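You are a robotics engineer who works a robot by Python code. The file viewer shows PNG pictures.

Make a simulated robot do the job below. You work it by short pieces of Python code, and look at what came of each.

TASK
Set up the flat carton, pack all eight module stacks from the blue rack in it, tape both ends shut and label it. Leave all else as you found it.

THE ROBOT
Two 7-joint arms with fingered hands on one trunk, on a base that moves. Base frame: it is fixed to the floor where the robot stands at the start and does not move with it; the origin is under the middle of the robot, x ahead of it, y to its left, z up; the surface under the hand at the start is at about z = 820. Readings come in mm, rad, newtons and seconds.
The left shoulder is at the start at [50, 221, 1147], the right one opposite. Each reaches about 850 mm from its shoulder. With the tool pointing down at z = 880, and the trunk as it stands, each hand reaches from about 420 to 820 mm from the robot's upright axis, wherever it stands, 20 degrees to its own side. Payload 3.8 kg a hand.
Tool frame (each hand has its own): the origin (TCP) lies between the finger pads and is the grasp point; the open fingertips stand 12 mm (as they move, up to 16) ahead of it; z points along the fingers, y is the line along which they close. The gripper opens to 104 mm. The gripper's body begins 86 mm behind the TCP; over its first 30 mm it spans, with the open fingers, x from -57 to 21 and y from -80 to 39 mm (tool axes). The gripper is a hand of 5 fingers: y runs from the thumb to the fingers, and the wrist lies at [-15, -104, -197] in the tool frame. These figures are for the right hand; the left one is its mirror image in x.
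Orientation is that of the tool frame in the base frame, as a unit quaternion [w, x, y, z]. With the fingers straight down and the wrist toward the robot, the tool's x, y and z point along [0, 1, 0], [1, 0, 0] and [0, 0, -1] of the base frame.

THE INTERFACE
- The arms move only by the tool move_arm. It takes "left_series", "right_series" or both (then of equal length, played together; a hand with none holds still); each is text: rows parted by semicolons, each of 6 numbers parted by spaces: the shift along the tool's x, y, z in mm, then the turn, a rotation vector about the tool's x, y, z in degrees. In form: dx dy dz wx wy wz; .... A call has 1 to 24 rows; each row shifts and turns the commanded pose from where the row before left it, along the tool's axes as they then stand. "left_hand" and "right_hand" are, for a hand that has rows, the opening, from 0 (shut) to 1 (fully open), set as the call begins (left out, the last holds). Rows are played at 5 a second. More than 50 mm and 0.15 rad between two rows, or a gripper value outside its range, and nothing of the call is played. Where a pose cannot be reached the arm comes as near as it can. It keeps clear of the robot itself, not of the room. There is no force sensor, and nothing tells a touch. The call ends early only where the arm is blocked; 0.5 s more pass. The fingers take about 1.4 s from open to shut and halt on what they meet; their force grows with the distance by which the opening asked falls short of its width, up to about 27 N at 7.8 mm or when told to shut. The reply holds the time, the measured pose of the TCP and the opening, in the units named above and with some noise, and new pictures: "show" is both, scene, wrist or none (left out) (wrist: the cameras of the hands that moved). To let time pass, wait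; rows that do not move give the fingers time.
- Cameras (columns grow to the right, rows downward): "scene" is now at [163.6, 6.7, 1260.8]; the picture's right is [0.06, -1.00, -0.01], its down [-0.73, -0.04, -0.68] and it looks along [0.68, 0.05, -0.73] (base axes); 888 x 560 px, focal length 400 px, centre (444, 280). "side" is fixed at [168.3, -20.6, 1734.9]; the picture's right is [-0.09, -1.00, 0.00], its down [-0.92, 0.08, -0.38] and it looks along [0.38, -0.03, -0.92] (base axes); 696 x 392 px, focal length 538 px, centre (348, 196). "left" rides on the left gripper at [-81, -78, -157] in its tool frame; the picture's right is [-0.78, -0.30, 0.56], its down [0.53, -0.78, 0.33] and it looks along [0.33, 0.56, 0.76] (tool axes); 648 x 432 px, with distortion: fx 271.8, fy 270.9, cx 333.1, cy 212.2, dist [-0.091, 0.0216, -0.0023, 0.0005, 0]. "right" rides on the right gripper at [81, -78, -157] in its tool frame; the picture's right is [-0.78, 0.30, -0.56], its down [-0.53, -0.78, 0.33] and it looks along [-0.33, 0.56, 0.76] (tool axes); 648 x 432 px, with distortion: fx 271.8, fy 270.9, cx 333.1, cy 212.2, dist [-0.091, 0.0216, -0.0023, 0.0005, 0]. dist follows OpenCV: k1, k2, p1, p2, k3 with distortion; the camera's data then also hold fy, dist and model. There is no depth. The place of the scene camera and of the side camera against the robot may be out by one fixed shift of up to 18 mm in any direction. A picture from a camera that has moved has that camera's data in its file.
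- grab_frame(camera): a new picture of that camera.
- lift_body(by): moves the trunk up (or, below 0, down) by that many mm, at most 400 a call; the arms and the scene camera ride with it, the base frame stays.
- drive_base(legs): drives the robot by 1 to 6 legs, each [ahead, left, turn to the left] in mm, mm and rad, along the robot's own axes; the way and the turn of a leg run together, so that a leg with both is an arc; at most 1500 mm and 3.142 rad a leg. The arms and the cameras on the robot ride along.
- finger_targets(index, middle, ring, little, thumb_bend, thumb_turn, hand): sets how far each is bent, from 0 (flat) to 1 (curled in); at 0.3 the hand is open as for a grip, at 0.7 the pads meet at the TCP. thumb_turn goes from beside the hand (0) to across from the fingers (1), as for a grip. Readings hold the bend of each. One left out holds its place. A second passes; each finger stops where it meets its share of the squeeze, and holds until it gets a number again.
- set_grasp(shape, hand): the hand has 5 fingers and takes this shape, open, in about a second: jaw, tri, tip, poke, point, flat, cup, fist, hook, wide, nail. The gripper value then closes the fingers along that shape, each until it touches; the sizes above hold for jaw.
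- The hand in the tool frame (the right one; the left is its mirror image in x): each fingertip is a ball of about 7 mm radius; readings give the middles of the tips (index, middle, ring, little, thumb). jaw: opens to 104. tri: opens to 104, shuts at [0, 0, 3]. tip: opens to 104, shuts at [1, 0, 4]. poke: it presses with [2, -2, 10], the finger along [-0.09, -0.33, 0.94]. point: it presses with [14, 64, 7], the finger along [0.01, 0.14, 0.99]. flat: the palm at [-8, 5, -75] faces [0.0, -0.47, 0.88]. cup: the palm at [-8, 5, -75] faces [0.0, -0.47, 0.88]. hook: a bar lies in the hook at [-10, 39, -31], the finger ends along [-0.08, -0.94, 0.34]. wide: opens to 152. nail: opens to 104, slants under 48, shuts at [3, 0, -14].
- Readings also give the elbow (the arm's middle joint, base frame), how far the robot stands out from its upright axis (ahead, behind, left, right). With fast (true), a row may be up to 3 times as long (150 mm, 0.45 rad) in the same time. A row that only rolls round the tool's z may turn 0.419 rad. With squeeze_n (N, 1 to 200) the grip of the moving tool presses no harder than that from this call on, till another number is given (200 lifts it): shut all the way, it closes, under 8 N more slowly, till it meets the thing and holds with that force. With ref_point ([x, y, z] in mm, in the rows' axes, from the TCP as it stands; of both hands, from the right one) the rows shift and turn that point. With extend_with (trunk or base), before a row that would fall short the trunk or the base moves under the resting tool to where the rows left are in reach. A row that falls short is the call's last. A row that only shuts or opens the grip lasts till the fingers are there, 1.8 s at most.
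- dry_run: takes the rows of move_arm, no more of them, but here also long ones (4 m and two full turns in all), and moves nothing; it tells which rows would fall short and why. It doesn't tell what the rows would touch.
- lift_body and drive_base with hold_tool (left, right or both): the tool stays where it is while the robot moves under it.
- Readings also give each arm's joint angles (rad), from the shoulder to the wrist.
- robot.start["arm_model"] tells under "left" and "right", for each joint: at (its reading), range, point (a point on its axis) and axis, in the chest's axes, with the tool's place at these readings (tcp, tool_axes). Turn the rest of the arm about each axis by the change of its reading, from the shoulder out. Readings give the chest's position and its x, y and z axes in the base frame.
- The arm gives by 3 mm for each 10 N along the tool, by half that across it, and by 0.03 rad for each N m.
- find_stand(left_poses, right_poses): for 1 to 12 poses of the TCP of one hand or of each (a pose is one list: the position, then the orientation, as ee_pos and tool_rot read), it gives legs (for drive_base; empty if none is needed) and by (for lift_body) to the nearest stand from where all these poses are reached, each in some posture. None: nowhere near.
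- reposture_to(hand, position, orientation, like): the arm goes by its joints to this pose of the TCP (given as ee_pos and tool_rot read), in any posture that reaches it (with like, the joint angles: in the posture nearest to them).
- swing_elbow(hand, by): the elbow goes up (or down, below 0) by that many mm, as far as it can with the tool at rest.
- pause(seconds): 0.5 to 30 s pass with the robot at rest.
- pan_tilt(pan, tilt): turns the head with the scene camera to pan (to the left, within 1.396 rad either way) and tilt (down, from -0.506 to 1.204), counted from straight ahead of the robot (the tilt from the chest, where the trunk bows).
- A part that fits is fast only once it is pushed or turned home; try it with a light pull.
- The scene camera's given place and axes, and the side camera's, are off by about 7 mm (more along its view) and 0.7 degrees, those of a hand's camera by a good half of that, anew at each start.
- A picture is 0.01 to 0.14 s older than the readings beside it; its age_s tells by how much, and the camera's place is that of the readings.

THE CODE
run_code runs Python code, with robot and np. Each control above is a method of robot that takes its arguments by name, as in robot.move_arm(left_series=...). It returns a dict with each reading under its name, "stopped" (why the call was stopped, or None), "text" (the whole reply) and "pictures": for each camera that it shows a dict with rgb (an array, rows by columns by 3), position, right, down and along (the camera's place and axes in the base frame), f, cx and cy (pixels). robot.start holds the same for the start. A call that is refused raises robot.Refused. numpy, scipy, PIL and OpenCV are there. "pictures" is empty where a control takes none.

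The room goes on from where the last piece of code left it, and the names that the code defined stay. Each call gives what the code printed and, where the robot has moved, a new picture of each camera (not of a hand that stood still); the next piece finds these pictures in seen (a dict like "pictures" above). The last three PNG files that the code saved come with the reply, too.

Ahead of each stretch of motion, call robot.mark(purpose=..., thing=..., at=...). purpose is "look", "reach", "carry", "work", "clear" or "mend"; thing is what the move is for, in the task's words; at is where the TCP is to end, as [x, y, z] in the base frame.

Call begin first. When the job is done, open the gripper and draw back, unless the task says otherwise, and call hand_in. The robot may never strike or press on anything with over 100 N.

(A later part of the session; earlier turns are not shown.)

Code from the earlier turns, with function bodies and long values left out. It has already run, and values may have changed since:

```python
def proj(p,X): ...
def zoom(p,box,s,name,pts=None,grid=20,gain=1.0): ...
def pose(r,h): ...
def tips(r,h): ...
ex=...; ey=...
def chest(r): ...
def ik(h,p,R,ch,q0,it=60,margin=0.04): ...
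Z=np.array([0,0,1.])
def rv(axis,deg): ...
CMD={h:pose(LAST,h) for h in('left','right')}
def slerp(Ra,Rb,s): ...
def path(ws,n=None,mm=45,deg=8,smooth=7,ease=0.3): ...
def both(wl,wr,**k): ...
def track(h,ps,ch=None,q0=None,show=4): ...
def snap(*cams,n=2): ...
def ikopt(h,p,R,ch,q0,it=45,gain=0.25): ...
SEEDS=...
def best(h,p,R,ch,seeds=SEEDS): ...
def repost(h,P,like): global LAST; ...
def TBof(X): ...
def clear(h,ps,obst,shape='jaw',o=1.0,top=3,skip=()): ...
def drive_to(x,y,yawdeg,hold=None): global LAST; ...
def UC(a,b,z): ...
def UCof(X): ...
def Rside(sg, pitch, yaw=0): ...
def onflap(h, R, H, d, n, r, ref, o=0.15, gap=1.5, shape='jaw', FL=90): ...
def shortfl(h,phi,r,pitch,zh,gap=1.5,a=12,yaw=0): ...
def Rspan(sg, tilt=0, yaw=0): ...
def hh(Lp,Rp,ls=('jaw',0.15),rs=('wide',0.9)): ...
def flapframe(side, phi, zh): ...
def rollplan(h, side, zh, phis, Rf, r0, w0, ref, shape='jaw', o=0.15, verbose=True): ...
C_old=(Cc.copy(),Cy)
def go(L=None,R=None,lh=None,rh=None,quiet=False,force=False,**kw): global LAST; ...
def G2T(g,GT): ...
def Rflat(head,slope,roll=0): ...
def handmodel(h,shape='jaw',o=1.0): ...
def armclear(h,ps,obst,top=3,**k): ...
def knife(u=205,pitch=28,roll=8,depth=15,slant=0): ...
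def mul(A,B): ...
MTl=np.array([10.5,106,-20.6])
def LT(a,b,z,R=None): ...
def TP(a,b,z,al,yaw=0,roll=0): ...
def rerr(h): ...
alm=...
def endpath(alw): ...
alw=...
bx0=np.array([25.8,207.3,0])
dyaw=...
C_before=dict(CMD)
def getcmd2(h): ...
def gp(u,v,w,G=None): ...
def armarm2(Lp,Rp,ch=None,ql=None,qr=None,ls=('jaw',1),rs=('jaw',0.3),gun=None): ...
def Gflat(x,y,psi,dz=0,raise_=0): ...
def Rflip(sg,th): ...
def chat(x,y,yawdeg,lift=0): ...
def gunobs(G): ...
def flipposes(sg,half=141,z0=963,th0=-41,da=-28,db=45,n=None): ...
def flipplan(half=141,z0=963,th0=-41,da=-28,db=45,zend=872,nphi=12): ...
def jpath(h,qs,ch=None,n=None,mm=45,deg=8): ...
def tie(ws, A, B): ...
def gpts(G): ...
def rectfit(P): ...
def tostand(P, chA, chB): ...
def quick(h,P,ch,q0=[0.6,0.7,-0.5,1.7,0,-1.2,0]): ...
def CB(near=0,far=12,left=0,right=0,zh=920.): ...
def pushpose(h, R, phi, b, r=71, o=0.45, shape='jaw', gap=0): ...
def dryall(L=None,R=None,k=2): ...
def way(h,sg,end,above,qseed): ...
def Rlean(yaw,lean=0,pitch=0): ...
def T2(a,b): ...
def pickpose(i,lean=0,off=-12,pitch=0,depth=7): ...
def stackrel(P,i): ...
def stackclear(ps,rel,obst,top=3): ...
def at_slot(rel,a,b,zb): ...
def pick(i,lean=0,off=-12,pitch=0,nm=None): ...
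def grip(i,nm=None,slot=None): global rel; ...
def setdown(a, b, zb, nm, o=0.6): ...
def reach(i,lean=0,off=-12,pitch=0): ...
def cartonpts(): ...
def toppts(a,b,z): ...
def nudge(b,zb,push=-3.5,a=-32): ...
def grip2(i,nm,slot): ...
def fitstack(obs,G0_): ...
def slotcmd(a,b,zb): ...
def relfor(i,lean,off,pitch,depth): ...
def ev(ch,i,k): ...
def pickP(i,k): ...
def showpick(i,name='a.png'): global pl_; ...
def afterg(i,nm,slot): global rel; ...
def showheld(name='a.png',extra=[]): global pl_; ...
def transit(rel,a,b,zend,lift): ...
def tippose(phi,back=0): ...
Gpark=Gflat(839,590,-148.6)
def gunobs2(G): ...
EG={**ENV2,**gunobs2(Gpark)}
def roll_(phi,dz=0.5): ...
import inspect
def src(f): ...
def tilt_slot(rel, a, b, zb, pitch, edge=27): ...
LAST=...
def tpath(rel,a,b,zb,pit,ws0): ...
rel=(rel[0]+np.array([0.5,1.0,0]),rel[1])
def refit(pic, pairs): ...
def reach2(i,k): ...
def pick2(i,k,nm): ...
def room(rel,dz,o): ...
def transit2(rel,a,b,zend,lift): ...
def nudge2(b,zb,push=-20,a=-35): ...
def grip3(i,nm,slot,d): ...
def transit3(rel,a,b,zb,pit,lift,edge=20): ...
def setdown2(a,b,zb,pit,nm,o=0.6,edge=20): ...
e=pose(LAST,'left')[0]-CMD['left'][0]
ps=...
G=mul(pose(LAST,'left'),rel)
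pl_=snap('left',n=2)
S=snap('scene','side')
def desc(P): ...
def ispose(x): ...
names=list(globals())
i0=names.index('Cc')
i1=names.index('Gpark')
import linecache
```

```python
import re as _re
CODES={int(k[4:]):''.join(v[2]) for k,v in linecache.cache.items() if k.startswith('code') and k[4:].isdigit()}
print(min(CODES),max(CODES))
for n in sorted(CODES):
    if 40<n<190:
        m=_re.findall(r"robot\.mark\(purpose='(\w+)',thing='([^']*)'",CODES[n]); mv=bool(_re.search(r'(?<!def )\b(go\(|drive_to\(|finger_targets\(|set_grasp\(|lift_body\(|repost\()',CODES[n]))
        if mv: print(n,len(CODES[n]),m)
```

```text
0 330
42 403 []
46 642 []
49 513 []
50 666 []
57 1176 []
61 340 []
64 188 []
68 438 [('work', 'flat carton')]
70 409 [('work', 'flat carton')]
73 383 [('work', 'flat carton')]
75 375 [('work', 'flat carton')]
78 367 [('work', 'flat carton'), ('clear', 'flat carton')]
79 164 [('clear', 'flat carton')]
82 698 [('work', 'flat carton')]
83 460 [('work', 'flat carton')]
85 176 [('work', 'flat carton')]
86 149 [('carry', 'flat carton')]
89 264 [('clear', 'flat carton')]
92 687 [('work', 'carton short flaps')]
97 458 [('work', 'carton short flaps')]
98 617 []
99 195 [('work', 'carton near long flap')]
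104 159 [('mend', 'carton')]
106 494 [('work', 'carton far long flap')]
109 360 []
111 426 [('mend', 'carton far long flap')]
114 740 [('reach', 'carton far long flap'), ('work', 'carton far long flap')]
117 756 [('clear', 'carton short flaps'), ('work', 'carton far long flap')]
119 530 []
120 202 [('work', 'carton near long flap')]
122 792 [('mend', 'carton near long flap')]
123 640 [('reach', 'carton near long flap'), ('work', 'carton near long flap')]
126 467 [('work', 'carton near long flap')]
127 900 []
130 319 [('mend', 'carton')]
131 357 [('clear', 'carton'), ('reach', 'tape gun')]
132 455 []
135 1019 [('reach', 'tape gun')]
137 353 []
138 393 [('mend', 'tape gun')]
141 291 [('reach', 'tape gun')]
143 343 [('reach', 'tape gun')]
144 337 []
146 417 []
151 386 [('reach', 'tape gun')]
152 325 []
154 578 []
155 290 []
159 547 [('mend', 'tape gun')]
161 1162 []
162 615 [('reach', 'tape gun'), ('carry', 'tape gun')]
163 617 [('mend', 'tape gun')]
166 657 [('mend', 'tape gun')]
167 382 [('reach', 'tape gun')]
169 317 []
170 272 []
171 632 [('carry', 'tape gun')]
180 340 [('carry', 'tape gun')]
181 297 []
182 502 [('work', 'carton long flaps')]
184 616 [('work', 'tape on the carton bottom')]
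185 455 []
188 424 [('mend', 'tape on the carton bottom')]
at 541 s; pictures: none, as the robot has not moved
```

```python
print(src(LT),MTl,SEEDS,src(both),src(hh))
ZS,ZL=921.,924.; ZTOP=926.
def tipat(X,R,t): return (X-R@np.array(t,float),R)
Rsp=Rspan(-1)
KR={'sp0':(UC(-55,-81,995),Rsp),'sp1':(UC(-55,0,932),Rsp),
    'n0':tipat(UC(-150,-50,962),rv(ey,-28)@Rside(-1,78),(0,-40,3)),'n1':tipat(UC(-25,-50,935),Rside(-1,78),(0,-40,3)),
    'gun':G2T(Gpark,knife(206,37,2,10)),'gunup':(G2T(Gpark,knife(206,37,2,10))[0]+Z*130,G2T(Gpark,knife(206,37,2,10))[1]),
    't0':TP(0,-143,868,151),'t1':TP(0,-138,934,110),'t2':TP(0,-110,937,75),'t3':TP(0,40,937,60),'t4':TP(0,135,937,35),'t5':TP(0,143,870,19),'t6':TP(0,143,870,62)}
KL={'s0':shortfl('left',0,60,40,ZS,a=35)[0],'s1':shortfl('left',90,65,65,ZS,a=35)[0],
    'f0':tipat(UC(118,90,995),Rside(1,70),(11,23,4)),'f1':tipat(UC(20,90,934),Rside(1,70),(11,23,4)),
    'p0':LT(-13,60,1030,Rflat(-45,4,4)),'p1':LT(49,60,931,Rflat(-45,4,4)),'p2':LT(-54,45,926,Rflat(-25,8,2))}
SR_={'sp':[0.3,0.6,0.3,1.5,1.5,-1.2,-0.7],'n':[0.3,0.6,0.3,1.5,1.5,-1.2,0],'g':[0.8,0.3,0.8,1.2,1.0,-1.0,0.5],'t':[0.3,0.6,0.3,1.4,2.4,-1.0,-0.4]}
import time as _t; t0=_t.time()
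ch=chat(90,200,5,-60)
QS={}
for h,K_ in(('right',KR),('left',KL)):
    for k,P in K_.items():
        q,m,pts=best(h,P[0],P[1],ch); QS[k]=q; print(k,P[0].round(),round(m,2),q.round(2).tolist(),'wr',pts[5].round(),round(np.linalg.norm(pts[5]-pts[1])))
print(_t.time()-t0)
```

```text
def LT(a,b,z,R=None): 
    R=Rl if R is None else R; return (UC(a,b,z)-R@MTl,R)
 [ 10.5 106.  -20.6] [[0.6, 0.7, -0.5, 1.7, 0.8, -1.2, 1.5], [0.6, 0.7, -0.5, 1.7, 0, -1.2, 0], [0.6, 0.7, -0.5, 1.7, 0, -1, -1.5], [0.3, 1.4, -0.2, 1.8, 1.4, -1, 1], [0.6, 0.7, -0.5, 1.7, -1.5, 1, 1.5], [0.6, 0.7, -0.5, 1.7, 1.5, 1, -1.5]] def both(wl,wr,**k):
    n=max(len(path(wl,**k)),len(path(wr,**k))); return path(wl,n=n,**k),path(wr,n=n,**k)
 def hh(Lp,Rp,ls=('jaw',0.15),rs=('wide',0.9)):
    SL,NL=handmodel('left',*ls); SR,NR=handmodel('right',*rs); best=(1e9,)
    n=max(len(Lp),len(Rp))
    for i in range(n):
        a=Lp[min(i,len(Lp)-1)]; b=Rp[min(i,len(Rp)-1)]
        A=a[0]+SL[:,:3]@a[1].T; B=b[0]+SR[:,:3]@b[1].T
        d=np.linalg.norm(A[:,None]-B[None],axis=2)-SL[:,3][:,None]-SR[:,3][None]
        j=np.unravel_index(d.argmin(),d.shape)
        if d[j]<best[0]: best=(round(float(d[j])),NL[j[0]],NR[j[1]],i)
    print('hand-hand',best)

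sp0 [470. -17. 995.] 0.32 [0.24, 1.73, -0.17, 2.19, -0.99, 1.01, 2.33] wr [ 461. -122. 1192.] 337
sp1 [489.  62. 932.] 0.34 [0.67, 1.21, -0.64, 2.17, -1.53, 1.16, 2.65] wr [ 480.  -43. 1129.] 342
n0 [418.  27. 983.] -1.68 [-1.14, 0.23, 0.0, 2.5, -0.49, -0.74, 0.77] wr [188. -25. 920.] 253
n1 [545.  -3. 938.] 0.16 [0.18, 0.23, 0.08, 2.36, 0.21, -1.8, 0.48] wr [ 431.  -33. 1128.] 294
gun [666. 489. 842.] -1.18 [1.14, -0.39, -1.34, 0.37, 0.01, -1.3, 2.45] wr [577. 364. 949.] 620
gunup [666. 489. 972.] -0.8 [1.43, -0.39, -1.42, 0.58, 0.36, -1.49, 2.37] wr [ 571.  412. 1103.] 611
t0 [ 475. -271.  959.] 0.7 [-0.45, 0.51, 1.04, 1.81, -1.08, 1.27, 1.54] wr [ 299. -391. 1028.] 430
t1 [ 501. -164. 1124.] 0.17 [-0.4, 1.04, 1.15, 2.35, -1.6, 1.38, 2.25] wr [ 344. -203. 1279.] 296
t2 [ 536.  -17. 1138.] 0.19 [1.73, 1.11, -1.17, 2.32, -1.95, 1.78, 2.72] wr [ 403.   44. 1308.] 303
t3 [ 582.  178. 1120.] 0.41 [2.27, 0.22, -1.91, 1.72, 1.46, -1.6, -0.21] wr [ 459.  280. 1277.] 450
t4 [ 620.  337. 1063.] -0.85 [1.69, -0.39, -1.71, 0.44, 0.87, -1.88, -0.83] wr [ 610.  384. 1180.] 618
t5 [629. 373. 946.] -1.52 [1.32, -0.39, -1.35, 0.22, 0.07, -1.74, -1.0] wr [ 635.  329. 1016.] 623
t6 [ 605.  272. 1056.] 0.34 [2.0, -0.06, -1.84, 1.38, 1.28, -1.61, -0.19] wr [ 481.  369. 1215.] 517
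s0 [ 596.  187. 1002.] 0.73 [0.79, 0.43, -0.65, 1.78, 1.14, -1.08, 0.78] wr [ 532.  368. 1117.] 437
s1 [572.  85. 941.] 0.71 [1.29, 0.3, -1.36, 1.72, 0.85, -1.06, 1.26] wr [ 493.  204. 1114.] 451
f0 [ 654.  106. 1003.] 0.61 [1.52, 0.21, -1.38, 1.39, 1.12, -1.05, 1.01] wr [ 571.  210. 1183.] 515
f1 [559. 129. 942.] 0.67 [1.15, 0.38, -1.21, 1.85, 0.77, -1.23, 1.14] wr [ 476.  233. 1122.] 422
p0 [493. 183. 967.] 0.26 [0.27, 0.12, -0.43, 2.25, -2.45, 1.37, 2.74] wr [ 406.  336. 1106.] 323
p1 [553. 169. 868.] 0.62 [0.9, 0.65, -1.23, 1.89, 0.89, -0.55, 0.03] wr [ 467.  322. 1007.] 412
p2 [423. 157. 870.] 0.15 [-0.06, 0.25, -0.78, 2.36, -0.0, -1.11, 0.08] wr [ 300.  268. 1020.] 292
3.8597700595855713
at 541 s; pictures: none, as the robot has not moved
```

```python
Rn45=lambda pit,yw=45: rv(ey,-pit)@rv(Z,-yw)@Rspan(-1)
KR['n0']=tipat(UC(-150,-60,962),Rn45(22),(0,-55,3)); KR['n1']=tipat(UC(-25,-60,935),Rn45(0),(0,-55,3))
seed={'sp0':[0.2,0.9,0.2,2.0,1.9,-1.3,-0.5],'sp1':[0.2,0.9,0.2,2.0,1.9,-1.3,-0.5],'n0':[0,0.8,0.3,2.2,1.2,-1.3,0],'n1':[0.2,0.8,0.2,2.0,1.2,-1.4,0],'gun':[1,-0.1,-1.2,1,0.5,-1.3,2.0],'gunup':[1.2,-0.1,-1.2,1,0.5,-1.4,2.0],
 't0':[0,0.6,0.3,1.6,2.3,-1.0,-1.3],'t1':[0.3,1.0,0.2,2,2.2,-1.3,-0.7],'t2':[1.5,1.0,-1.1,2.2,1.6,-1.5,-0.3],'t3':[2.1,0.3,-1.8,1.7,1.46,-1.6,-0.2],'t4':[1.7,0,-1.7,1.1,1,-1.7,-0.7],'t5':[1.3,-0.1,-1.4,1,0.3,-1.7,-1.0],'t6':[2,0,-1.8,1.4,1.28,-1.6,-0.2],
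 's0':QS['s0'],'s1':QS['s1'],'f0':QS['f0'],'f1':QS['f1'],'p0':[0.9,0.6,-1.2,2.0,0.8,-0.7,0],'p1':QS['p1'],'p2':[0.5,0.6,-1.1,2.2,0.5,-0.9,0]}
def evalst(x,y,yaw,lift,keys=None):
    ch=chat(x,y,yaw,lift); o={}
    for h,K_ in(('right',KR),('left',KL)):
        for k,P in K_.items():
            if keys and k not in keys: continue
            q,m,pts=ikopt(h,P[0],P[1],ch,seed[k],it=32); o[k]=round(m,2)
    return o
t0=_t.time(); res=[]
for x in (30,70,110):
  for y in (230,280,330):
    for yaw in (5,15,25):
      for lift in (-70,0):
        o=evalst(x,y,yaw,lift); res.append((min(o.values()),x,y,yaw,lift,o))
res.sort(key=lambda r:-r[0])
for r_ in res[:12]: print(r_[:5],sorted([(v,k) for k,v in r_[5].items()])[:5])
print(_t.time()-t0)
```

```text
(np.float64(-0.55), 70, 330, 5, -70) [(np.float64(-0.55), 'n0'), (np.float64(-0.29), 't5'), (0.1, 'f0'), (0.22, 't4'), (0.26, 's1')]
(np.float64(-0.72), 30, 280, 5, -70) [(np.float64(-0.72), 't5'), (np.float64(-0.43), 'n0'), (np.float64(-0.37), 'gun'), (np.float64(-0.08), 't4'), (0.08, 'gunup')]
(np.float64(-0.75), 110, 330, 5, 0) [(np.float64(-0.75), 'n0'), (np.float64(-0.19), 't5'), (0.05, 't2'), (0.22, 'f0'), (0.23, 't4')]
(np.float64(-0.82), 70, 330, 15, -70) [(np.float64(-0.82), 'f0'), (np.float64(-0.74), 'n0'), (np.float64(-0.04), 't5'), (0.02, 's1'), (0.16, 'f1')]
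(np.float64(-0.85), 70, 330, 15, 0) [(np.float64(-0.85), 'f0'), (np.float64(-0.62), 'n0'), (np.float64(-0.02), 's1'), (0.07, 't2'), (0.09, 't5')]
(np.float64(-0.91), 110, 330, 5, -70) [(np.float64(-0.91), 'n0'), (np.float64(-0.05), 't5'), (0.15, 't2'), (0.22, 'f0'), (0.22, 't4')]
(np.float64(-0.92), 110, 330, 15, 0) [(np.float64(-0.92), 'n0'), (np.float64(-0.28), 'f0'), (np.float64(-0.15), 't2'), (np.float64(-0.04), 't5'), (0.09, 's1')]
(np.float64(-0.94), 110, 280, 25, 0) [(np.float64(-0.94), 'n0'), (np.float64(-0.49), 'f0'), (np.float64(-0.46), 't2'), (np.float64(-0.06), 't5'), (0.06, 's1')]
(np.float64(-0.98), 30, 230, 15, 0) [(np.float64(-0.98), 't5'), (np.float64(-0.81), 'n0'), (np.float64(-0.75), 'gun'), (np.float64(-0.19), 'f0'), (0.02, 't4')]
(np.float64(-1.02), 110, 330, 25, -70) [(np.float64(-1.02), 'f0'), (np.float64(-0.79), 'n0'), (np.float64(-0.44), 's1'), (np.float64(-0.04), 't2'), (0.01, 't5')]
(np.float64(-1.05), 30, 230, 15, -70) [(np.float64(-1.05), 'n0'), (np.float64(-0.91), 't5'), (np.float64(-0.45), 'gun'), (np.float64(-0.15), 'f0'), (0.04, 't4')]
(np.float64(-1.05), 30, 330, 5, 0) [(np.float64(-1.05), 'f0'), (np.float64(-0.97), 't5'), (np.float64(-0.1), 'n0'), (0.1, 'gun'), (0.16, 's1')]
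24.91421103477478
at 541 s; pictures: none, as the robot has not moved
```

```python
RnL=lambda pit,yw=45: rv(ey,-pit)@rv(Z,yw)@Rspan(1)
for k in('sp0','sp1','n0','n1'): KR.pop(k)
for k in('s0','s1','f0','f1'): KL.pop(k)
KL.update({'sp0':(UC(-55,81,995),Rspan(1)),'sp1':(UC(-55,0,932),Rspan(1)),'n0':tipat(UC(-150,60,962),RnL(25,60),(0,-55,3)),'n1':tipat(UC(-25,60,935),RnL(0,60),(0,-55,3))})
KR.update({'s0':shortfl('right',0,60,40,ZS,a=35)[0],'s1':shortfl('right',90,65,65,ZS,a=35)[0],'f0':tipat(UC(118,-90,995),Rside(-1,70),(-11,23,4)),'f1':tipat(UC(20,-90,934),Rside(-1,70),(-11,23,4))})
seed.update({'sp0':[1.3,0.4,-1.4,1.6,1.2,-1.3,0.3],'sp1':[1.3,0.3,-1.4,1.4,1.2,-1.3,0.3],'n0':[0.8,0.3,-1.2,2.0,0.8,-1.1,0.8],'n1':[1.2,0.3,-1.3,1.8,0.9,-1.3,0.8],'s0':[0,0.6,0,1.8,1.0,-1,0.3],'s1':[0.2,0.5,0,1.9,0.7,-1.3,0.5],'f0':[0.6,0.6,-0.3,1.7,0.9,-1.3,0.6],'f1':[0.2,0.5,0,1.9,0.7,-1.3,0.5]})
t0=_t.time(); res=[]
for x in (60,90,115):
  for y in (290,320,350):
    for yaw in (0,7,14):
      for lift in (-80,-30):
        o=evalst(x,y,yaw,lift); res.append((min(o.values()),x,y,yaw,lift,o))
res.sort(key=lambda r:-r[0])
for r_ in res[:14]: print([float(v) for v in r_[:5]],sorted([(float(v),k) for k,v in r_[5].items()])[:6],round(TBof(np.array([r_[1],r_[2],0]))[0][0]))
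print(_t.time()-t0)
```

```text
[0.01, 90.0, 320.0, 7.0, -80.0] [(0.01, 't5'), (0.05, 'sp1'), (0.09, 'n1'), (0.2, 't2'), (0.21, 't4'), (0.24, 'f1')] -346
[0.01, 115.0, 320.0, 7.0, -30.0] [(0.01, 't5'), (0.04, 't2'), (0.1, 'sp1'), (0.13, 'n1'), (0.2, 'f1'), (0.22, 't4')] -322
[-0.05, 90.0, 290.0, 14.0, -80.0] [(-0.05, 'sp1'), (-0.04, 't5'), (0.04, 'n1'), (0.11, 'f1'), (0.11, 't2'), (0.17, 's1')] -343
[-0.05, 115.0, 350.0, 0.0, -80.0] [(-0.05, 't5'), (0.15, 'sp1'), (0.18, 'n1'), (0.23, 't2'), (0.23, 't4'), (0.27, 'gunup')] -325
[-0.07, 115.0, 320.0, 7.0, -80.0] [(-0.07, 't5'), (0.1, 'sp1'), (0.13, 'n1'), (0.13, 't2'), (0.16, 'f1'), (0.21, 'gunup')] -322
[-0.07, 115.0, 350.0, 0.0, -30.0] [(-0.07, 't5'), (0.15, 'sp1'), (0.15, 't2'), (0.17, 'n1'), (0.24, 't4'), (0.29, 'gun')] -325
[-0.08, 115.0, 290.0, 14.0, -80.0] [(-0.08, 't5'), (0.04, 'f1'), (0.04, 't2'), (0.05, 'sp1'), (0.09, 'n1'), (0.09, 's1')] -318
[-0.1, 90.0, 290.0, 14.0, -30.0] [(-0.1, 't5'), (-0.08, 'sp1'), (0.02, 't2'), (0.04, 'n1'), (0.15, 'f1'), (0.2, 's1')] -343
[-0.12, 90.0, 350.0, 0.0, -80.0] [(-0.12, 't5'), (0.11, 'sp1'), (0.14, 'n1'), (0.23, 't4'), (0.29, 'gun'), (0.31, 't2')] -350
[-0.12, 115.0, 350.0, 7.0, -80.0] [(-0.12, 'sp1'), (-0.04, 't5'), (0.01, 'n1'), (0.16, 't2'), (0.2, 'gunup'), (0.2, 'n0')] -325
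[-0.13, 115.0, 290.0, 14.0, -30.0] [(-0.13, 't2'), (-0.04, 't5'), (0.05, 'sp1'), (0.08, 'f1'), (0.09, 'n1'), (0.13, 's1')] -318
[-0.15, 115.0, 350.0, 7.0, -30.0] [(-0.15, 'sp1'), (-0.05, 't5'), (-0.02, 'n1'), (0.07, 't2'), (0.22, 'n0'), (0.24, 'gunup')] -325
[-0.24, 90.0, 320.0, 7.0, -30.0] [(-0.24, 't5'), (0.04, 'sp1'), (0.09, 'n1'), (0.12, 't2'), (0.22, 't4'), (0.27, 'f1')] -346
[-0.26, 115.0, 320.0, 14.0, -80.0] [(-0.26, 'sp1'), (-0.14, 'n1'), (-0.04, 't5'), (0.06, 't2'), (0.12, 'f1'), (0.14, 'gunup')] -322
33.98434257507324
at 541 s; pictures: none, as the robot has not moved
```

```python
ch=chest(LAST)
AR=-52  # a of the spanning hand
phs=[0,4,11,21,33,46,59,71,81,88,91]
RspR=Rspan(-1)
Rs_f=rollplan('right','right',ZS,phs,lambda f:RspR,72,AR,[0,-59.5,2],o=1.0)
print([UCof(p[0]).round().tolist() for p in Rs_f])
Ls_f=rollplan('left','left',ZS,phs,lambda f:Rside(1,52+16*f/90),68,32,[-6,22,4],o=0.3)
print([UCof(p[0]).round().tolist() for p in Ls_f])
print(UCof(CMD['left'][0]),UCof(CMD['right'][0]))
print(track('right',path([CMD['right'],(UC(AR-20,-110,1075),RspR),Rs_f[0]])+Rs_f,show=5)[1:])
print(track('left',path([CMD['left'],(UC(0,100,1045),Rside(1,70)),(UC(25,155,1045),Ls_f[0][1]),Ls_f[0]])+Ls_f,show=5)[1:])
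def CBf(near,far,left,right):
    ob={}
    for nm,n,t,hw,hl,ang,z in(('near',-ex,ey,92,131,near,ZL),('far',ex,ey,92,131,far,ZL),('left',ey,ex,131,92,left,ZS),('right',-ey,ex,131,92,right,ZS)):
        o=UC(0,0,820)+n*hw-t*hl; ob[nm+'W']=('rect',o,t*2*hl,Z*(z-820))
        a=np.radians(ang); ob[nm+'F']=('rect',o+t*4+Z*(z-820),t*(2*hl-8),90*(Z*np.cos(a)+n*np.sin(a)))
    return ob
for i,f in enumerate(phs):
    B_=CBf(48,12,-f,-f); print(f,end=' '); clear('right',[Rs_f[i]],B_,'jaw',1.0,3); clear('left',[Ls_f[i]],B_,'jaw',0.3,3); hh([Ls_f[i]],[Rs_f[i]],('jaw',0.3),('jaw',1.0))
```

```text
[(0, 'ring', 90, -24), (4, 'mid', 85, -41), (11, 'mid', 84, -41), (21, 'mid', 66, -41), (33, 'mid', 65, -41), (46, 'mid', 63, -41), (59, 'mid', 62, -41), (71, 'mid', 60, -41), (81, 'mid', 59, -41), (88, 'mid', 58, -41), (91, 'mid', 58, -41)]
[[-52.0, -204.0, 995.0], [-52.0, -199.0, 995.0], [-52.0, -188.0, 994.0], [-52.0, -175.0, 990.0], [-52.0, -162.0, 984.0], [-52.0, -151.0, 975.0], [-52.0, -142.0, 964.0], [-52.0, -136.0, 953.0], [-52.0, -134.0, 943.0], [-52.0, -133.0, 936.0], [-52.0, -133.0, 933.0]]
[(0, 'idx', 68, 32), (4, 'idx', 67, 32), (11, 'idx', 67, 32), (21, 'idx', 66, 32), (33, 'idx', 64, 32), (46, 'idx', 63, 32), (59, 'idx', 62, 32), (71, 'mid', 44, 32), (81, 'ring', 26, 34), (88, 'ring', 26, 34), (91, 'ring', 25, 34)]
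[[10.0, 147.0, 988.0], [10.0, 142.0, 989.0], [10.0, 134.0, 988.0], [10.0, 123.0, 986.0], [10.0, 110.0, 980.0], [10.0, 99.0, 972.0], [10.0, 90.0, 961.0], [10.0, 84.0, 951.0], [10.0, 82.0, 945.0], [10.0, 81.0, 941.0], [10.0, 81.0, 939.0]]
[-21.8  41.4 959.3] [-384.5 -226.5 1081.3]
right 0 [ 141.7  -78.4 1080.8] [-0.45, 0.95, 1.05, 2.13, 1.8, -1.74, -0.72] e 0 0 elb [-158.   57. 1093.] wr [  46. -124. 1278.]
right 5 [ 314.9  -57.2 1077.5] [-0.48, 1.96, 0.47, 1.78, 2.51, -1.18, -1.33] e 0 0 elb [ -47.  -38. 1321.] wr [ 260. -148. 1275.]
right 10 [ 445.8  -90.9 1033.6] [-1.11, 2.53, 0.78, 1.04, 2.78, -1.43, -1.89] e 5 2 elb [ 143.  -37. 1306.] wr [ 426. -190. 1234.]
right 15 [ 448.3 -121.7  993.7] [-1.11, 2.53, 0.67, 1.05, 2.82, -1.32, -1.98] e 18 6 elb [ 142.  -38. 1303.] wr [ 411. -201. 1204.]
right 20 [460.4 -71.2 952.9] [-1.11, 2.53, 0.65, 1.24, 2.82, -1.13, -1.94] e 20 6 elb [ 141.  -39. 1303.] wr [ 418. -153. 1166.]
right 23 [461.3 -67.6 932.8] [-1.11, 2.53, 0.62, 1.29, 2.82, -1.06, -1.95] e 25 7 elb [ 141.  -39. 1302.] wr [ 414. -143. 1151.]
(np.float64(8.172435418418692), np.float64(0.040000000000000036))
left 0 [540.7 108.9 982.8] [1.35, 0.39, -1.44, 1.8, 0.66, -1.62, 1.8] e 0 0 elb [ 568.  490. 1154.] wr [ 452.  183. 1174.]
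left 5 [ 594.7  192.  1016.3] [1.13, 0.99, -1.25, 2.21, 0.56, -1.1, 1.95] e 0 0 elb [ 569.  672. 1149.] wr [ 524.  346. 1162.]
left 10 [581.  166.4 985.5] [1.1, 0.85, -1.28, 2.13, 0.48, -1.19, 1.94] e 0 0 elb [ 571.  634. 1126.] wr [ 508.  311. 1140.]
left 15 [571.4 126.5 944.5] [1.13, 0.59, -1.35, 1.91, 0.46, -1.35, 1.85] e 0 0 elb [ 568.  561. 1110.] wr [ 491.  241. 1119.]
left 17 [571.2 125.4 939.3] [1.13, 0.57, -1.36, 1.89, 0.46, -1.37, 1.83] e 0 0 elb [ 567.  555. 1109.] wr [ 490.  235. 1117.]
(np.float64(0.002537328931554146), np.float64(0.3040253374964643))
0 right clear: [((0, 'mid', 0), 'rightF'), ((63, 'mid', 0), 'rightW'), ((67, 'idx', 0), 'nearF')]
left clear: [((0, 'idx', 0), 'leftF'), ((53, 'mid', 0), 'leftW'), ((56, 'mid', 0), 'farF')]
hand-hand (271, 'thumb', 'ring', 0)
4 right clear: [((0, 'mid', 0), 'rightF'), ((62, 'mid', 0), 'rightW'), ((66, 'idx', 0), 'nearF')]
left clear: [((0, 'idx', 0), 'leftF'), ((52, 'mid', 0), 'leftW'), ((53, 'mid', 0), 'farF')]
hand-hand (260, 'thumb', 'ring', 0)
11 right clear: [((0, 'mid', 0), 'rightF'), ((60, 'mid', 0), 'rightW'), ((64, 'idx', 0), 'nearF')]
left clear: [((0, 'idx', 0), 'leftF'), ((48, 'ring', 0), 'leftW'), ((50, 'mid', 0), 'farF')]
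hand-hand (242, 'thumb', 'ring', 0)
21 right clear: [((0, 'mid', 0), 'rightF'), ((58, 'mid', 0), 'rightW'), ((61, 'idx', 0), 'nearF')]
left clear: [((0, 'idx', 0), 'leftF'), ((43, 'ring', 0), 'leftW'), ((47, 'mid', 0), 'farF')]
hand-hand (217, 'thumb', 'ring', 0)
33 right clear: [((0, 'mid', 0), 'rightF'), ((57, 'idx', 0), 'nearF'), ((57, 'mid', 0), 'rightW')]
left clear: [((0, 'idx', 0), 'leftF'), ((36, 'ring', 0), 'leftW'), ((43, 'mid', 0), 'farF')]
hand-hand (192, 'thumb', 'ring', 0)
46 right clear: [((0, 'mid', 0), 'rightF'), ((50, 'idx', 0), 'nearF'), ((51, 'idx', 0), 'nearW')]
left clear: [((0, 'idx', 0), 'leftF'), ((30, 'ring', 0), 'leftW'), ((41, 'mid', 0), 'farF')]
hand-hand (170, 'thumb', 'ring', 0)
59 right clear: [((0, 'mid', 0), 'rightF'), ((42, 'idx', 0), 'nearF'), ((42, 'idx', 0), 'nearW')]
left clear: [((0, 'idx', 0), 'leftF'), ((23, 'lit', 0), 'leftW'), ((38, 'ring', 0), 'farF')]
hand-hand (152, 'thumb', 'ring', 0)
71 right clear: [((0, 'mid', 0), 'rightF'), ((34, 'idx', 0), 'nearF'), ((34, 'idx', 0), 'nearW')]
left clear: [((0, 'mid', 0), 'leftF'), ((15, 'lit', 0), 'leftW'), ((36, 'ring', 0), 'farF')]
hand-hand (141, 'thumb', 'ring', 0)
81 right clear: [((0, 'mid', 0), 'rightF'), ((29, 'idx', 0), 'nearF'), ((29, 'idx', 0), 'nearW')]
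left clear: [((0, 'ring', 0), 'leftF'), ((10, 'lit', 0), 'leftW'), ((35, 'ring', 0), 'farF')]
hand-hand (135, 'thumb', 'ring', 0)
88 right clear: [((0, 'mid', 0), 'rightF'), ((27, 'idx', 0), 'nearF'), ((27, 'idx', 0), 'nearW')]
left clear: [((0, 'ring', 0), 'leftF'), ((7, 'lit', 0), 'leftW'), ((35, 'ring', 0), 'farF')]
hand-hand (133, 'thumb', 'ring', 0)
91 right clear: [((0, 'mid', 0), 'rightF'), ((26, 'idx', 0), 'nearF'), ((26, 'idx', 0), 'nearW')]
left clear: [((0, 'ring', 0), 'leftF'), ((6, 'lit', 0), 'leftW'), ((34, 'ring', 0), 'farF')]
hand-hand (133, 'thumb', 'ring', 0)
at 541 s; pictures: none, as the robot has not moved
```

```python
def digit(h,o,nm):
    S_,N_=handmodel(h,'jaw',o); k=max(i for i,n in enumerate(N_) if n==nm); return S_[k]
def onface(h,side,zh,phi,r,w0,R,o,nm,gap=1.5):
    t=digit(h,o,nm); H,d,n,w=flapframe(side,phi,zh); return (H+d*r+w*w0+n*(t[3]+gap)-R@t[:3],R)
print(digit('right',1.0,'thumb'),digit('left',0.45,'thumb'),digit('left',0.1,'idx'))
AR=-58; AL=32; RspR=Rspan(-1); RspL=Rspan(1)
phs=[0,5,13,24,36,49,62,74,84,90,93]
Rs_f=[onface('right','right',ZS,f,78-6*f/90,AR,RspR,1.0,'thumb') for f in phs]
Ls_f=[onface('left','left',ZS,f,76-12*f/90,AL,RspL,0.4,'thumb') for f in phs]
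print([UCof(p[0]).round().tolist() for p in Rs_f]); print([UCof(p[0]).round().tolist() for p in Ls_f])
R0_=CMD['right']; L0_=CMD['left']
wr=[R0_,(UC(AR-90,-130,1072),slerp(R0_[1],RspR,.65)),(Rs_f[0][0]-ey*12+Z*42-ex*10,RspR),(Rs_f[0][0]-ey*10+Z*6,RspR)]
wl=[L0_,(UC(-5,50,1020),slerp(L0_[1],RspL,.25)),(UC(AL-8,105,1046),slerp(L0_[1],RspL,.75)),(Ls_f[0][0]+ey*11+Z*38,RspL),(Ls_f[0][0]+ey*10+Z*6,RspL)]
Lp,Rp=both(wl,wr,mm=40,smooth=10)
print(len(Lp)); B_=CBf(48,12,0,0)
clear('left',Lp,{**B_,**EG},'jaw',0.45,4); clear('right',Rp,{**B_,**EG},'jaw',1.0,4); armarm2(Lp+Ls_f,Rp+Rs_f,ls=('jaw',0.4),rs=('jaw',1.0))
print(track('left',Lp+Ls_f,show=6)[1:]); print(track('right',Rp+Rs_f,show=6)[1:])
dryall(Lp+Ls_f,Rp+Rs_f)
for i,f in enumerate(phs):
    B_=CBf(48,12,-f,-f); print(f,end=' '); clear('right',[Rs_f[i]],B_,'jaw',1.0,3); clear('left',[Ls_f[i]],B_,'jaw',0.4,3); hh([Ls_f[i]],[Rs_f[i]],('jaw',0.4),('jaw',1.0))
```

```text
[  0.  -59.5   2.    8. ] [ -0.  -31.3   3.1   8. ] [-6.  11.9  4.3  7. ]
[[-58.0, -81.0, 1001.0], [-58.0, -74.0, 1001.0], [-58.0, -63.0, 1000.0], [-58.0, -49.0, 997.0], [-58.0, -35.0, 990.0], [-58.0, -21.0, 979.0], [-58.0, -11.0, 966.0], [-58.0, -4.0, 952.0], [-58.0, -0.0, 940.0], [-58.0, 0.0, 932.0], [-58.0, 1.0, 929.0]]
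[[32.0, 112.0, 1000.0], [32.0, 105.0, 1000.0], [32.0, 95.0, 999.0], [32.0, 81.0, 995.0], [32.0, 68.0, 987.0], [32.0, 56.0, 977.0], [32.0, 47.0, 964.0], [32.0, 41.0, 952.0], [32.0, 39.0, 940.0], [32.0, 38.0, 934.0], [32.0, 38.0, 930.0]]
14
left clear: [((13, 'thumb', 13), 'leftF'), ((28, 'lit', 13), 'farF'), ((53, 'thumb', 0), 'nearF'), ((53, 'thumb', 0), 'nearW')]
right clear: [((9, 'thumb', 13), 'rightF'), ((70, 'idx', 13), 'nearF'), ((76, 'idx', 13), 'nearW'), ((77, 'thumb', 13), 'rightW')]
arm-arm (11, 'palm', 'lit', 21)
left 0 [535.3  95.6 973. ] [1.37, 0.33, -1.47, 1.73, 0.67, -1.59, 1.7] e 0 0 elb [ 563.  474. 1157.] wr [ 448.  165. 1167.]
left 6 [ 571.6  124.4 1034.1] [1.47, 0.63, -1.38, 1.83, 1.02, -1.17, 0.84] e 0 0 elb [ 590.  556. 1192.] wr [ 541.  232. 1228.]
left 12 [ 601.6  160.2 1030.3] [1.42, 0.72, -1.3, 1.63, 1.6, -1.09, -0.3] e 0 0 elb [ 591.  583. 1186.] wr [ 638.  259. 1227.]
left 18 [589.7 108.2 987.3] [1.37, 0.54, -1.33, 1.46, 1.53, -1.03, -0.34] e 0 0 elb [ 582.  532. 1166.] wr [ 629.  206. 1185.]
left 24 [582.7  79.2 930.3] [1.29, 0.42, -1.35, 1.31, 1.48, -0.95, -0.39] e 0 0 elb [ 568.  502. 1140.] wr [ 622.  177. 1128.]
(np.float64(0.0022966919227680144), np.float64(0.41647120315068764))
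right 0 [ 137.2  -78.3 1080.5] [-0.46, 0.94, 1.07, 2.14, 1.78, -1.75, -0.7] e 0 0 elb [-159.   62. 1090.] wr [  40. -121. 1277.]
right 6 [ 310.8  -51.6 1074.1] [-0.42, 1.87, 0.46, 1.86, 2.4, -1.13, -1.17] e 0 0 elb [ -66.  -37. 1304.] wr [ 246. -136. 1271.]
right 12 [ 458.8  -25.6 1027.5] [-1.11, 2.53, 0.87, 1.22, 2.72, -1.32, -1.74] e 0 0 elb [ 144.  -36. 1308.] wr [ 448. -131. 1225.]
right 18 [478.2  29.  989.7] [-1.11, 2.53, 0.85, 1.42, 2.7, -1.09, -1.67] e 9 3 elb [ 144.  -36. 1308.] wr [ 450.  -72. 1191.]
right 24 [486.4  63.4 928.7] [-1.11, 2.53, 0.75, 1.59, 2.73, -0.82, -1.71] e 27 7 elb [ 143.  -37. 1305.] wr [ 428.  -34. 1140.]
(np.float64(8.867971414150766), np.float64(0.040000000000000036))
right hand would fall short: row 10, 11, 12, 13 (row 10: joint 1, 2 at its end (1 is at the shoulder); short by 32.0 mm and 0.0 rad; another posture of the arm reaches the last pose; with extend_with the robot looks for a place from which the rows are in reach)
0 right clear: [((-2, 'thumb', 0), 'rightF'), ((65, 'idx', 0), 'nearF'), ((69, 'thumb', 0), 'rightW')]
left clear: [((0, 'thumb', 0), 'leftF'), ((26, 'lit', 0), 'farF'), ((67, 'thumb', 0), 'leftW')]
hand-hand (89, 'mid', 'lit', 0)
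5 right clear: [((-1, 'thumb', 0), 'rightF'), ((65, 'idx', 0), 'nearF'), ((69, 'thumb', 0), 'rightW')]
left clear: [((0, 'thumb', 0), 'leftF'), ((26, 'lit', 0), 'farF'), ((66, 'thumb', 0), 'leftW')]
hand-hand (78, 'mid', 'lit', 0)
13 right clear: [((0, 'thumb', 0), 'rightF'), ((65, 'idx', 0), 'nearF'), ((68, 'thumb', 0), 'rightW')]
left clear: [((0, 'thumb', 0), 'leftF'), ((26, 'lit', 0), 'farF'), ((65, 'thumb', 0), 'leftW')]
hand-hand (60, 'idx', 'lit', 0)
24 right clear: [((0, 'thumb', 0), 'rightF'), ((62, 'idx', 0), 'nearF'), ((67, 'idx', 0), 'nearW')]
left clear: [((0, 'thumb', 0), 'leftF'), ((25, 'lit', 0), 'farF'), ((64, 'thumb', 0), 'leftW')]
hand-hand (38, 'idx', 'lit', 0)
36 right clear: [((0, 'thumb', 0), 'rightF'), ((40, 'mid', 0), 'leftF'), ((57, 'idx', 0), 'nearF')]
left clear: [((0, 'thumb', 0), 'leftF'), ((23, 'lit', 0), 'farF'), ((62, 'thumb', 0), 'leftW')]
hand-hand (23, 'idx', 'lit', 0)
49 right clear: [((0, 'thumb', 0), 'rightF'), ((14, 'mid', 0), 'leftF'), ((49, 'idx', 0), 'nearF')]
left clear: [((0, 'thumb', 0), 'leftF'), ((21, 'lit', 0), 'farF'), ((54, 'ring', 0), 'farW')]
hand-hand (16, 'idx', 'lit', 0)
62 right clear: [((-5, 'mid', 0), 'leftF'), ((0, 'thumb', 0), 'rightF'), ((39, 'idx', 0), 'nearF')]
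left clear: [((0, 'thumb', 0), 'leftF'), ((18, 'lit', 0), 'farF'), ((43, 'ring', 0), 'farW')]
hand-hand (13, 'palm', 'lit', 0)
74 right clear: [((-3, 'mid', 0), 'leftF'), ((0, 'thumb', 0), 'rightF'), ((29, 'idx', 0), 'nearF')]
left clear: [((0, 'thumb', 0), 'leftF'), ((16, 'lit', 0), 'farF'), ((34, 'ring', 0), 'farW')]
hand-hand (11, 'palm', 'lit', 0)
84 right clear: [((-1, 'mid', 0), 'leftF'), ((0, 'thumb', 0), 'rightF'), ((22, 'idx', 0), 'nearF')]
left clear: [((0, 'thumb', 0), 'leftF'), ((14, 'lit', 0), 'farF'), ((25, 'lit', 0), 'farW')]
hand-hand (11, 'palm', 'lit', 0)
90 right clear: [((-1, 'mid', 0), 'leftF'), ((0, 'thumb', 0), 'rightF'), ((20, 'idx', 0), 'nearF')]
left clear: [((0, 'thumb', 0), 'leftF'), ((12, 'lit', 0), 'farF'), ((19, 'lit', 0), 'farW')]
hand-hand (12, 'palm', 'lit', 0)
93 right clear: [((-1, 'mid', 0), 'leftF'), ((0, 'thumb', 0), 'rightF'), ((20, 'idx', 0), 'nearF')]
left clear: [((0, 'thumb', 0), 'leftF'), ((11, 'lit', 0), 'farF'), ((17, 'lit', 0), 'farW')]
hand-hand (12, 'palm', 'lit', 0)
at 541 s; pictures: scene, side
```

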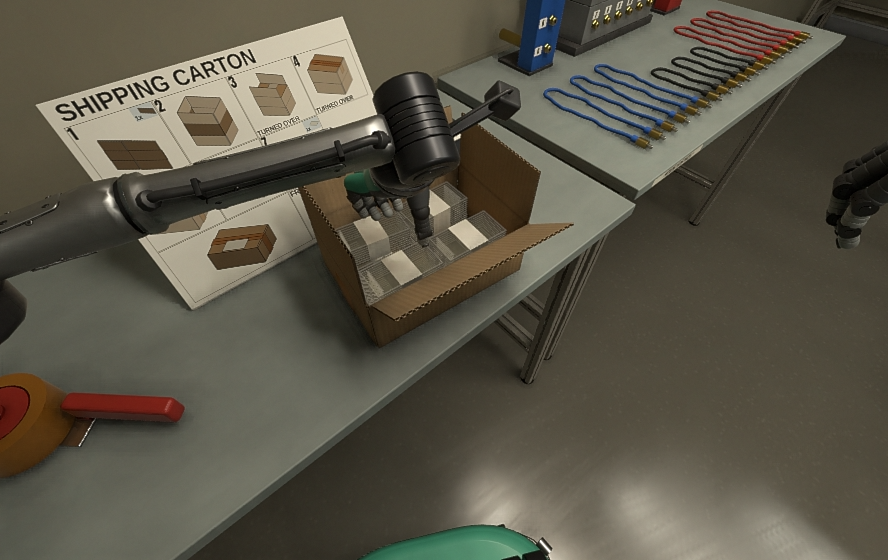

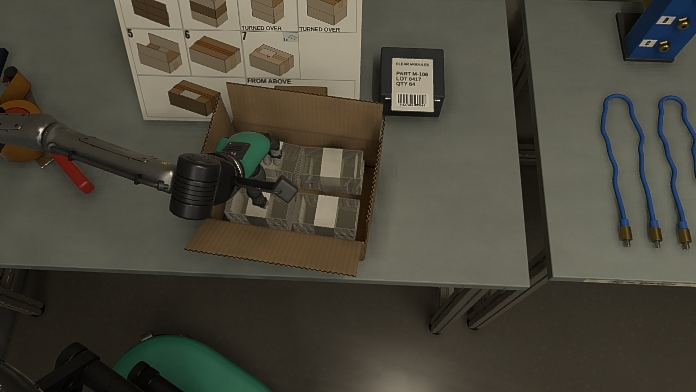

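```python
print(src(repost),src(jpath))
Hov=(Rs_f[0][0]-ey*12+Z*52-ex*8,RspR)
for sd in ([1.3,0.8,-1.2,1.5,1.5,-1.2,-0.4],[0.8,1.0,-0.7,1.5,1.6,-1.2,-0.6],[0.5,1.2,-0.4,1.5,1.9,-1.2,-0.7]):
    q,ep,er,pts=ik('right',Hov[0],Hov[1],ch,sd,it=80); print(q.round(2),ep,er,pts[3].round())
    print(track('right',[Hov]+Rs_f,q0=q,show=0))
```

```text
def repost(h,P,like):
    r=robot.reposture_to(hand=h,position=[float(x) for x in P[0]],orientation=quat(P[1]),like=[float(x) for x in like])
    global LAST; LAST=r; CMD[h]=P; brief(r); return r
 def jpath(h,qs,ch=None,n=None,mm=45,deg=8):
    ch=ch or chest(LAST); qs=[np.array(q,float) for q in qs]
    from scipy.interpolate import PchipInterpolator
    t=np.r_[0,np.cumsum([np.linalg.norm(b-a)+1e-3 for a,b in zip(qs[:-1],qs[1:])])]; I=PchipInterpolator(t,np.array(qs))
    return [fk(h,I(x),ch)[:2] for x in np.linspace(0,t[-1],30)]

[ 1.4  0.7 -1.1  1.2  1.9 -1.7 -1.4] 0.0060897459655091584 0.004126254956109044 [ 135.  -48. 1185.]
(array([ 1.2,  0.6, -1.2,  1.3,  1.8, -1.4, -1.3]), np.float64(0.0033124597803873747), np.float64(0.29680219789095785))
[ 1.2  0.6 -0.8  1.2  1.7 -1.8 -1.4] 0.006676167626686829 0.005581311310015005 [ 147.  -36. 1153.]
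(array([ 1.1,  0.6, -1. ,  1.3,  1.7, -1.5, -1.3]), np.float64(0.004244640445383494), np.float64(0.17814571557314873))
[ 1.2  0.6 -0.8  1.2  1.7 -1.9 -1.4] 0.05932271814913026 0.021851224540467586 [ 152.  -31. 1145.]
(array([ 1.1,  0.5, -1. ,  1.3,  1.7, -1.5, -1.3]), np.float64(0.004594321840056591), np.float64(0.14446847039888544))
at 541 s; pictures: none, as the robot has not moved
```

```python
qH=ik('right',Hov[0],Hov[1],ch,[1.4,0.75,-1.15,1.2,1.9,-1.6,-1.3],it=80)[0]
J=jpath('right',[LAST['right_joint angles'],qH])
print([np.round(p[0]).tolist() for p in J[::3]])
clear('right',J,{**CBf(48,12,0,0),**EG},'jaw',1.0,4)
for vias in ([(np.array([260,-90,1030.]),.3)],[(np.array([250,-130,1000.]),.1),(np.array([400,-110,1045.]),.5)],[(np.array([230,-170,1020.]),0.0),(np.array([400,-130,1050.]),.3)]):
    wr=[R0_]+[(v,rv(ey,-20*(1-f))@slerp(R0_[1],RspR,f)) for v,f in vias]+[Hov,(Rs_f[0][0]-ey*10+Z*6,RspR)]
    Rp=path(wr,mm=40,smooth=12); q,w,m=track('right',Rp+Rs_f,show=0); print(len(Rp),q.round(2),w,m); dryall(R=Rp+Rs_f); clear('right',Rp,{**CBf(48,12,0,0),**EG},'jaw',1.0,3)
```

```text
[[116.0, -84.0, 1080.0], [158.0, -82.0, 1062.0], [206.0, -75.0, 1050.0], [255.0, -63.0, 1044.0], [303.0, -47.0, 1042.0], [346.0, -29.0, 1042.0], [383.0, -12.0, 1044.0], [413.0, -1.0, 1045.0], [436.0, 1.0, 1046.0], [451.0, -10.0, 1048.0]]
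right clear: [((13, 'thumb', 24), 'rightF'), ((35, 'thumb', 19), 'nearF'), ((97, 'thumb', 23), 'nearW'), ((99, 'thumb', 22), 'rightW')]
12 [ 1.1  0.6 -1.   1.3  1.7 -1.5 -1.3] 0.018044819313049364 0.180138633264173
every row is in reach
right clear: [((9, 'thumb', 11), 'rightF'), ((47, 'idx', 5), 'nearF'), ((76, 'idx', 11), 'nearW')]
15 [ 1.1  0.6 -1.   1.3  1.7 -1.5 -1.3] 0.00411921905185391 0.1887729934113549
every row is in reach
right clear: [((9, 'thumb', 14), 'rightF'), ((57, 'idx', 6), 'nearF'), ((76, 'idx', 14), 'nearW')]
17 [ 1.1  0.6 -1.   1.3  1.7 -1.5 -1.3] 0.004117944367621032 0.1878928325575553
every row is in reach
right clear: [((9, 'thumb', 16), 'rightF'), ((70, 'idx', 16), 'nearF'), ((76, 'idx', 16), 'nearW')]
at 541 s; pictures: scene, side
```

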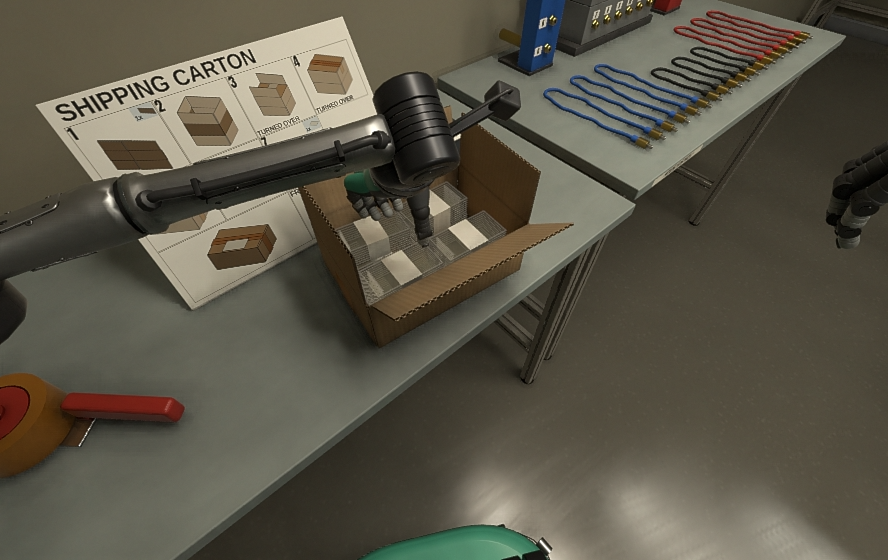

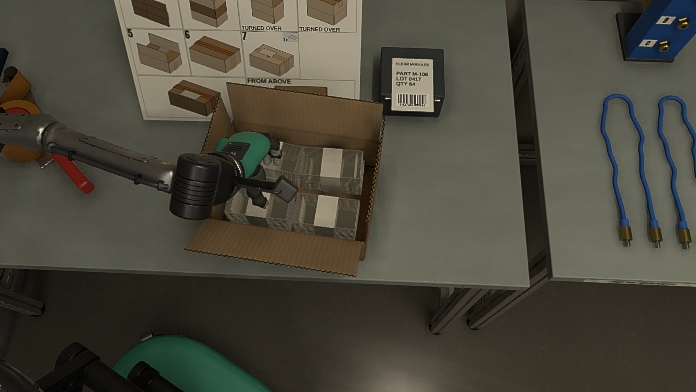

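```python
RspR=Rspan(-1,8); AR=-58
Rs_f=[onface('right','right',ZS,f,78-6*f/90,AR,RspR,1.0,'thumb') for f in phs]
Hov=(Rs_f[0][0]-ey*13+Z*46-ex*10,RspR)
wr=[R0_,(np.array([260,-90,1030.]),rv(ey,-10)@slerp(R0_[1],RspR,.3)),Hov,(Rs_f[0][0]-ey*11+Z*6,RspR)]
Lp,Rp=both(wl,wr,mm=40,smooth=10)
B_=CBf(48,12,0,0); clear('left',Lp,{**B_,**EG},'jaw',0.45,3); clear('right',Rp,{**B_,**EG},'jaw',1.0,3); armarm2(Lp,Rp,ls=('jaw',0.4),rs=('jaw',1.0)); armclear('right',Rp+Rs_f,B_)
robot.mark(purpose='reach',thing='carton top short flaps',at=[float(x) for x in Rp[-1][0]])
go(L=Lp,R=Rp,lh=0.4,rh=1.0)
print(UCof(tips(LAST,'left')).round().tolist(),UCof(tips(LAST,'right')).round().tolist())
S=snap('scene','side','right','left')
zoom(S[1],(170,70,430,290),4,'b.png',pts=proj(S[1],cartonpts())); zoom(S[0],(260,60,640,360),3,'c.png',pts=proj(S[0],cartonpts()))
```

```text
left clear: [((13, 'thumb', 13), 'leftF'), ((28, 'lit', 13), 'farF'), ((53, 'thumb', 0), 'nearF')]
right clear: [((10, 'thumb', 13), 'rightF'), ((45, 'idx', 7), 'nearF'), ((76, 'idx', 13), 'nearW')]
arm-arm (110, 'mid', 'lit', 13)
right arm clear: [((67, 9, 24), 'rightF'), ((97, 7, 24), 'nearF'), ((152, 9, 24), 'nearW')]
left [ 602.1  157.3 1007.9] err [-0.1 -3.1  1.8] 0.4deg w 42.7 q [1.37, 0.7, -1.28, 1.61, 1.57, -1.08, -0.34] elb [589.0, 579.0, 1172.0]
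right [ 462.2  -28.3 1006.9] err [-2.4 -1.6 -0.1] 0.4deg w 103.8 q [1.06, 0.62, -0.68, 1.33, 1.62, -1.74, -1.46] elb [128.0, -29.0, 1111.0]
t 544.2 stopped None chest [138.1, 428.4, 1230.3] base [144.9, 424.1, -0.631]
[[27.0, 92.0, 1004.0], [44.0, 91.0, 1004.0], [60.0, 91.0, 1007.0], [74.0, 89.0, 1020.0], [32.0, 148.0, 1005.0]] [[-66.0, -36.0, 1004.0], [-49.0, -36.0, 1004.0], [-32.0, -35.0, 1011.0], [-20.0, -37.0, 1033.0], [-61.0, -154.0, 1005.0]]
at 544 s; pictures: scene, right, left, side, b.png, c.png
```

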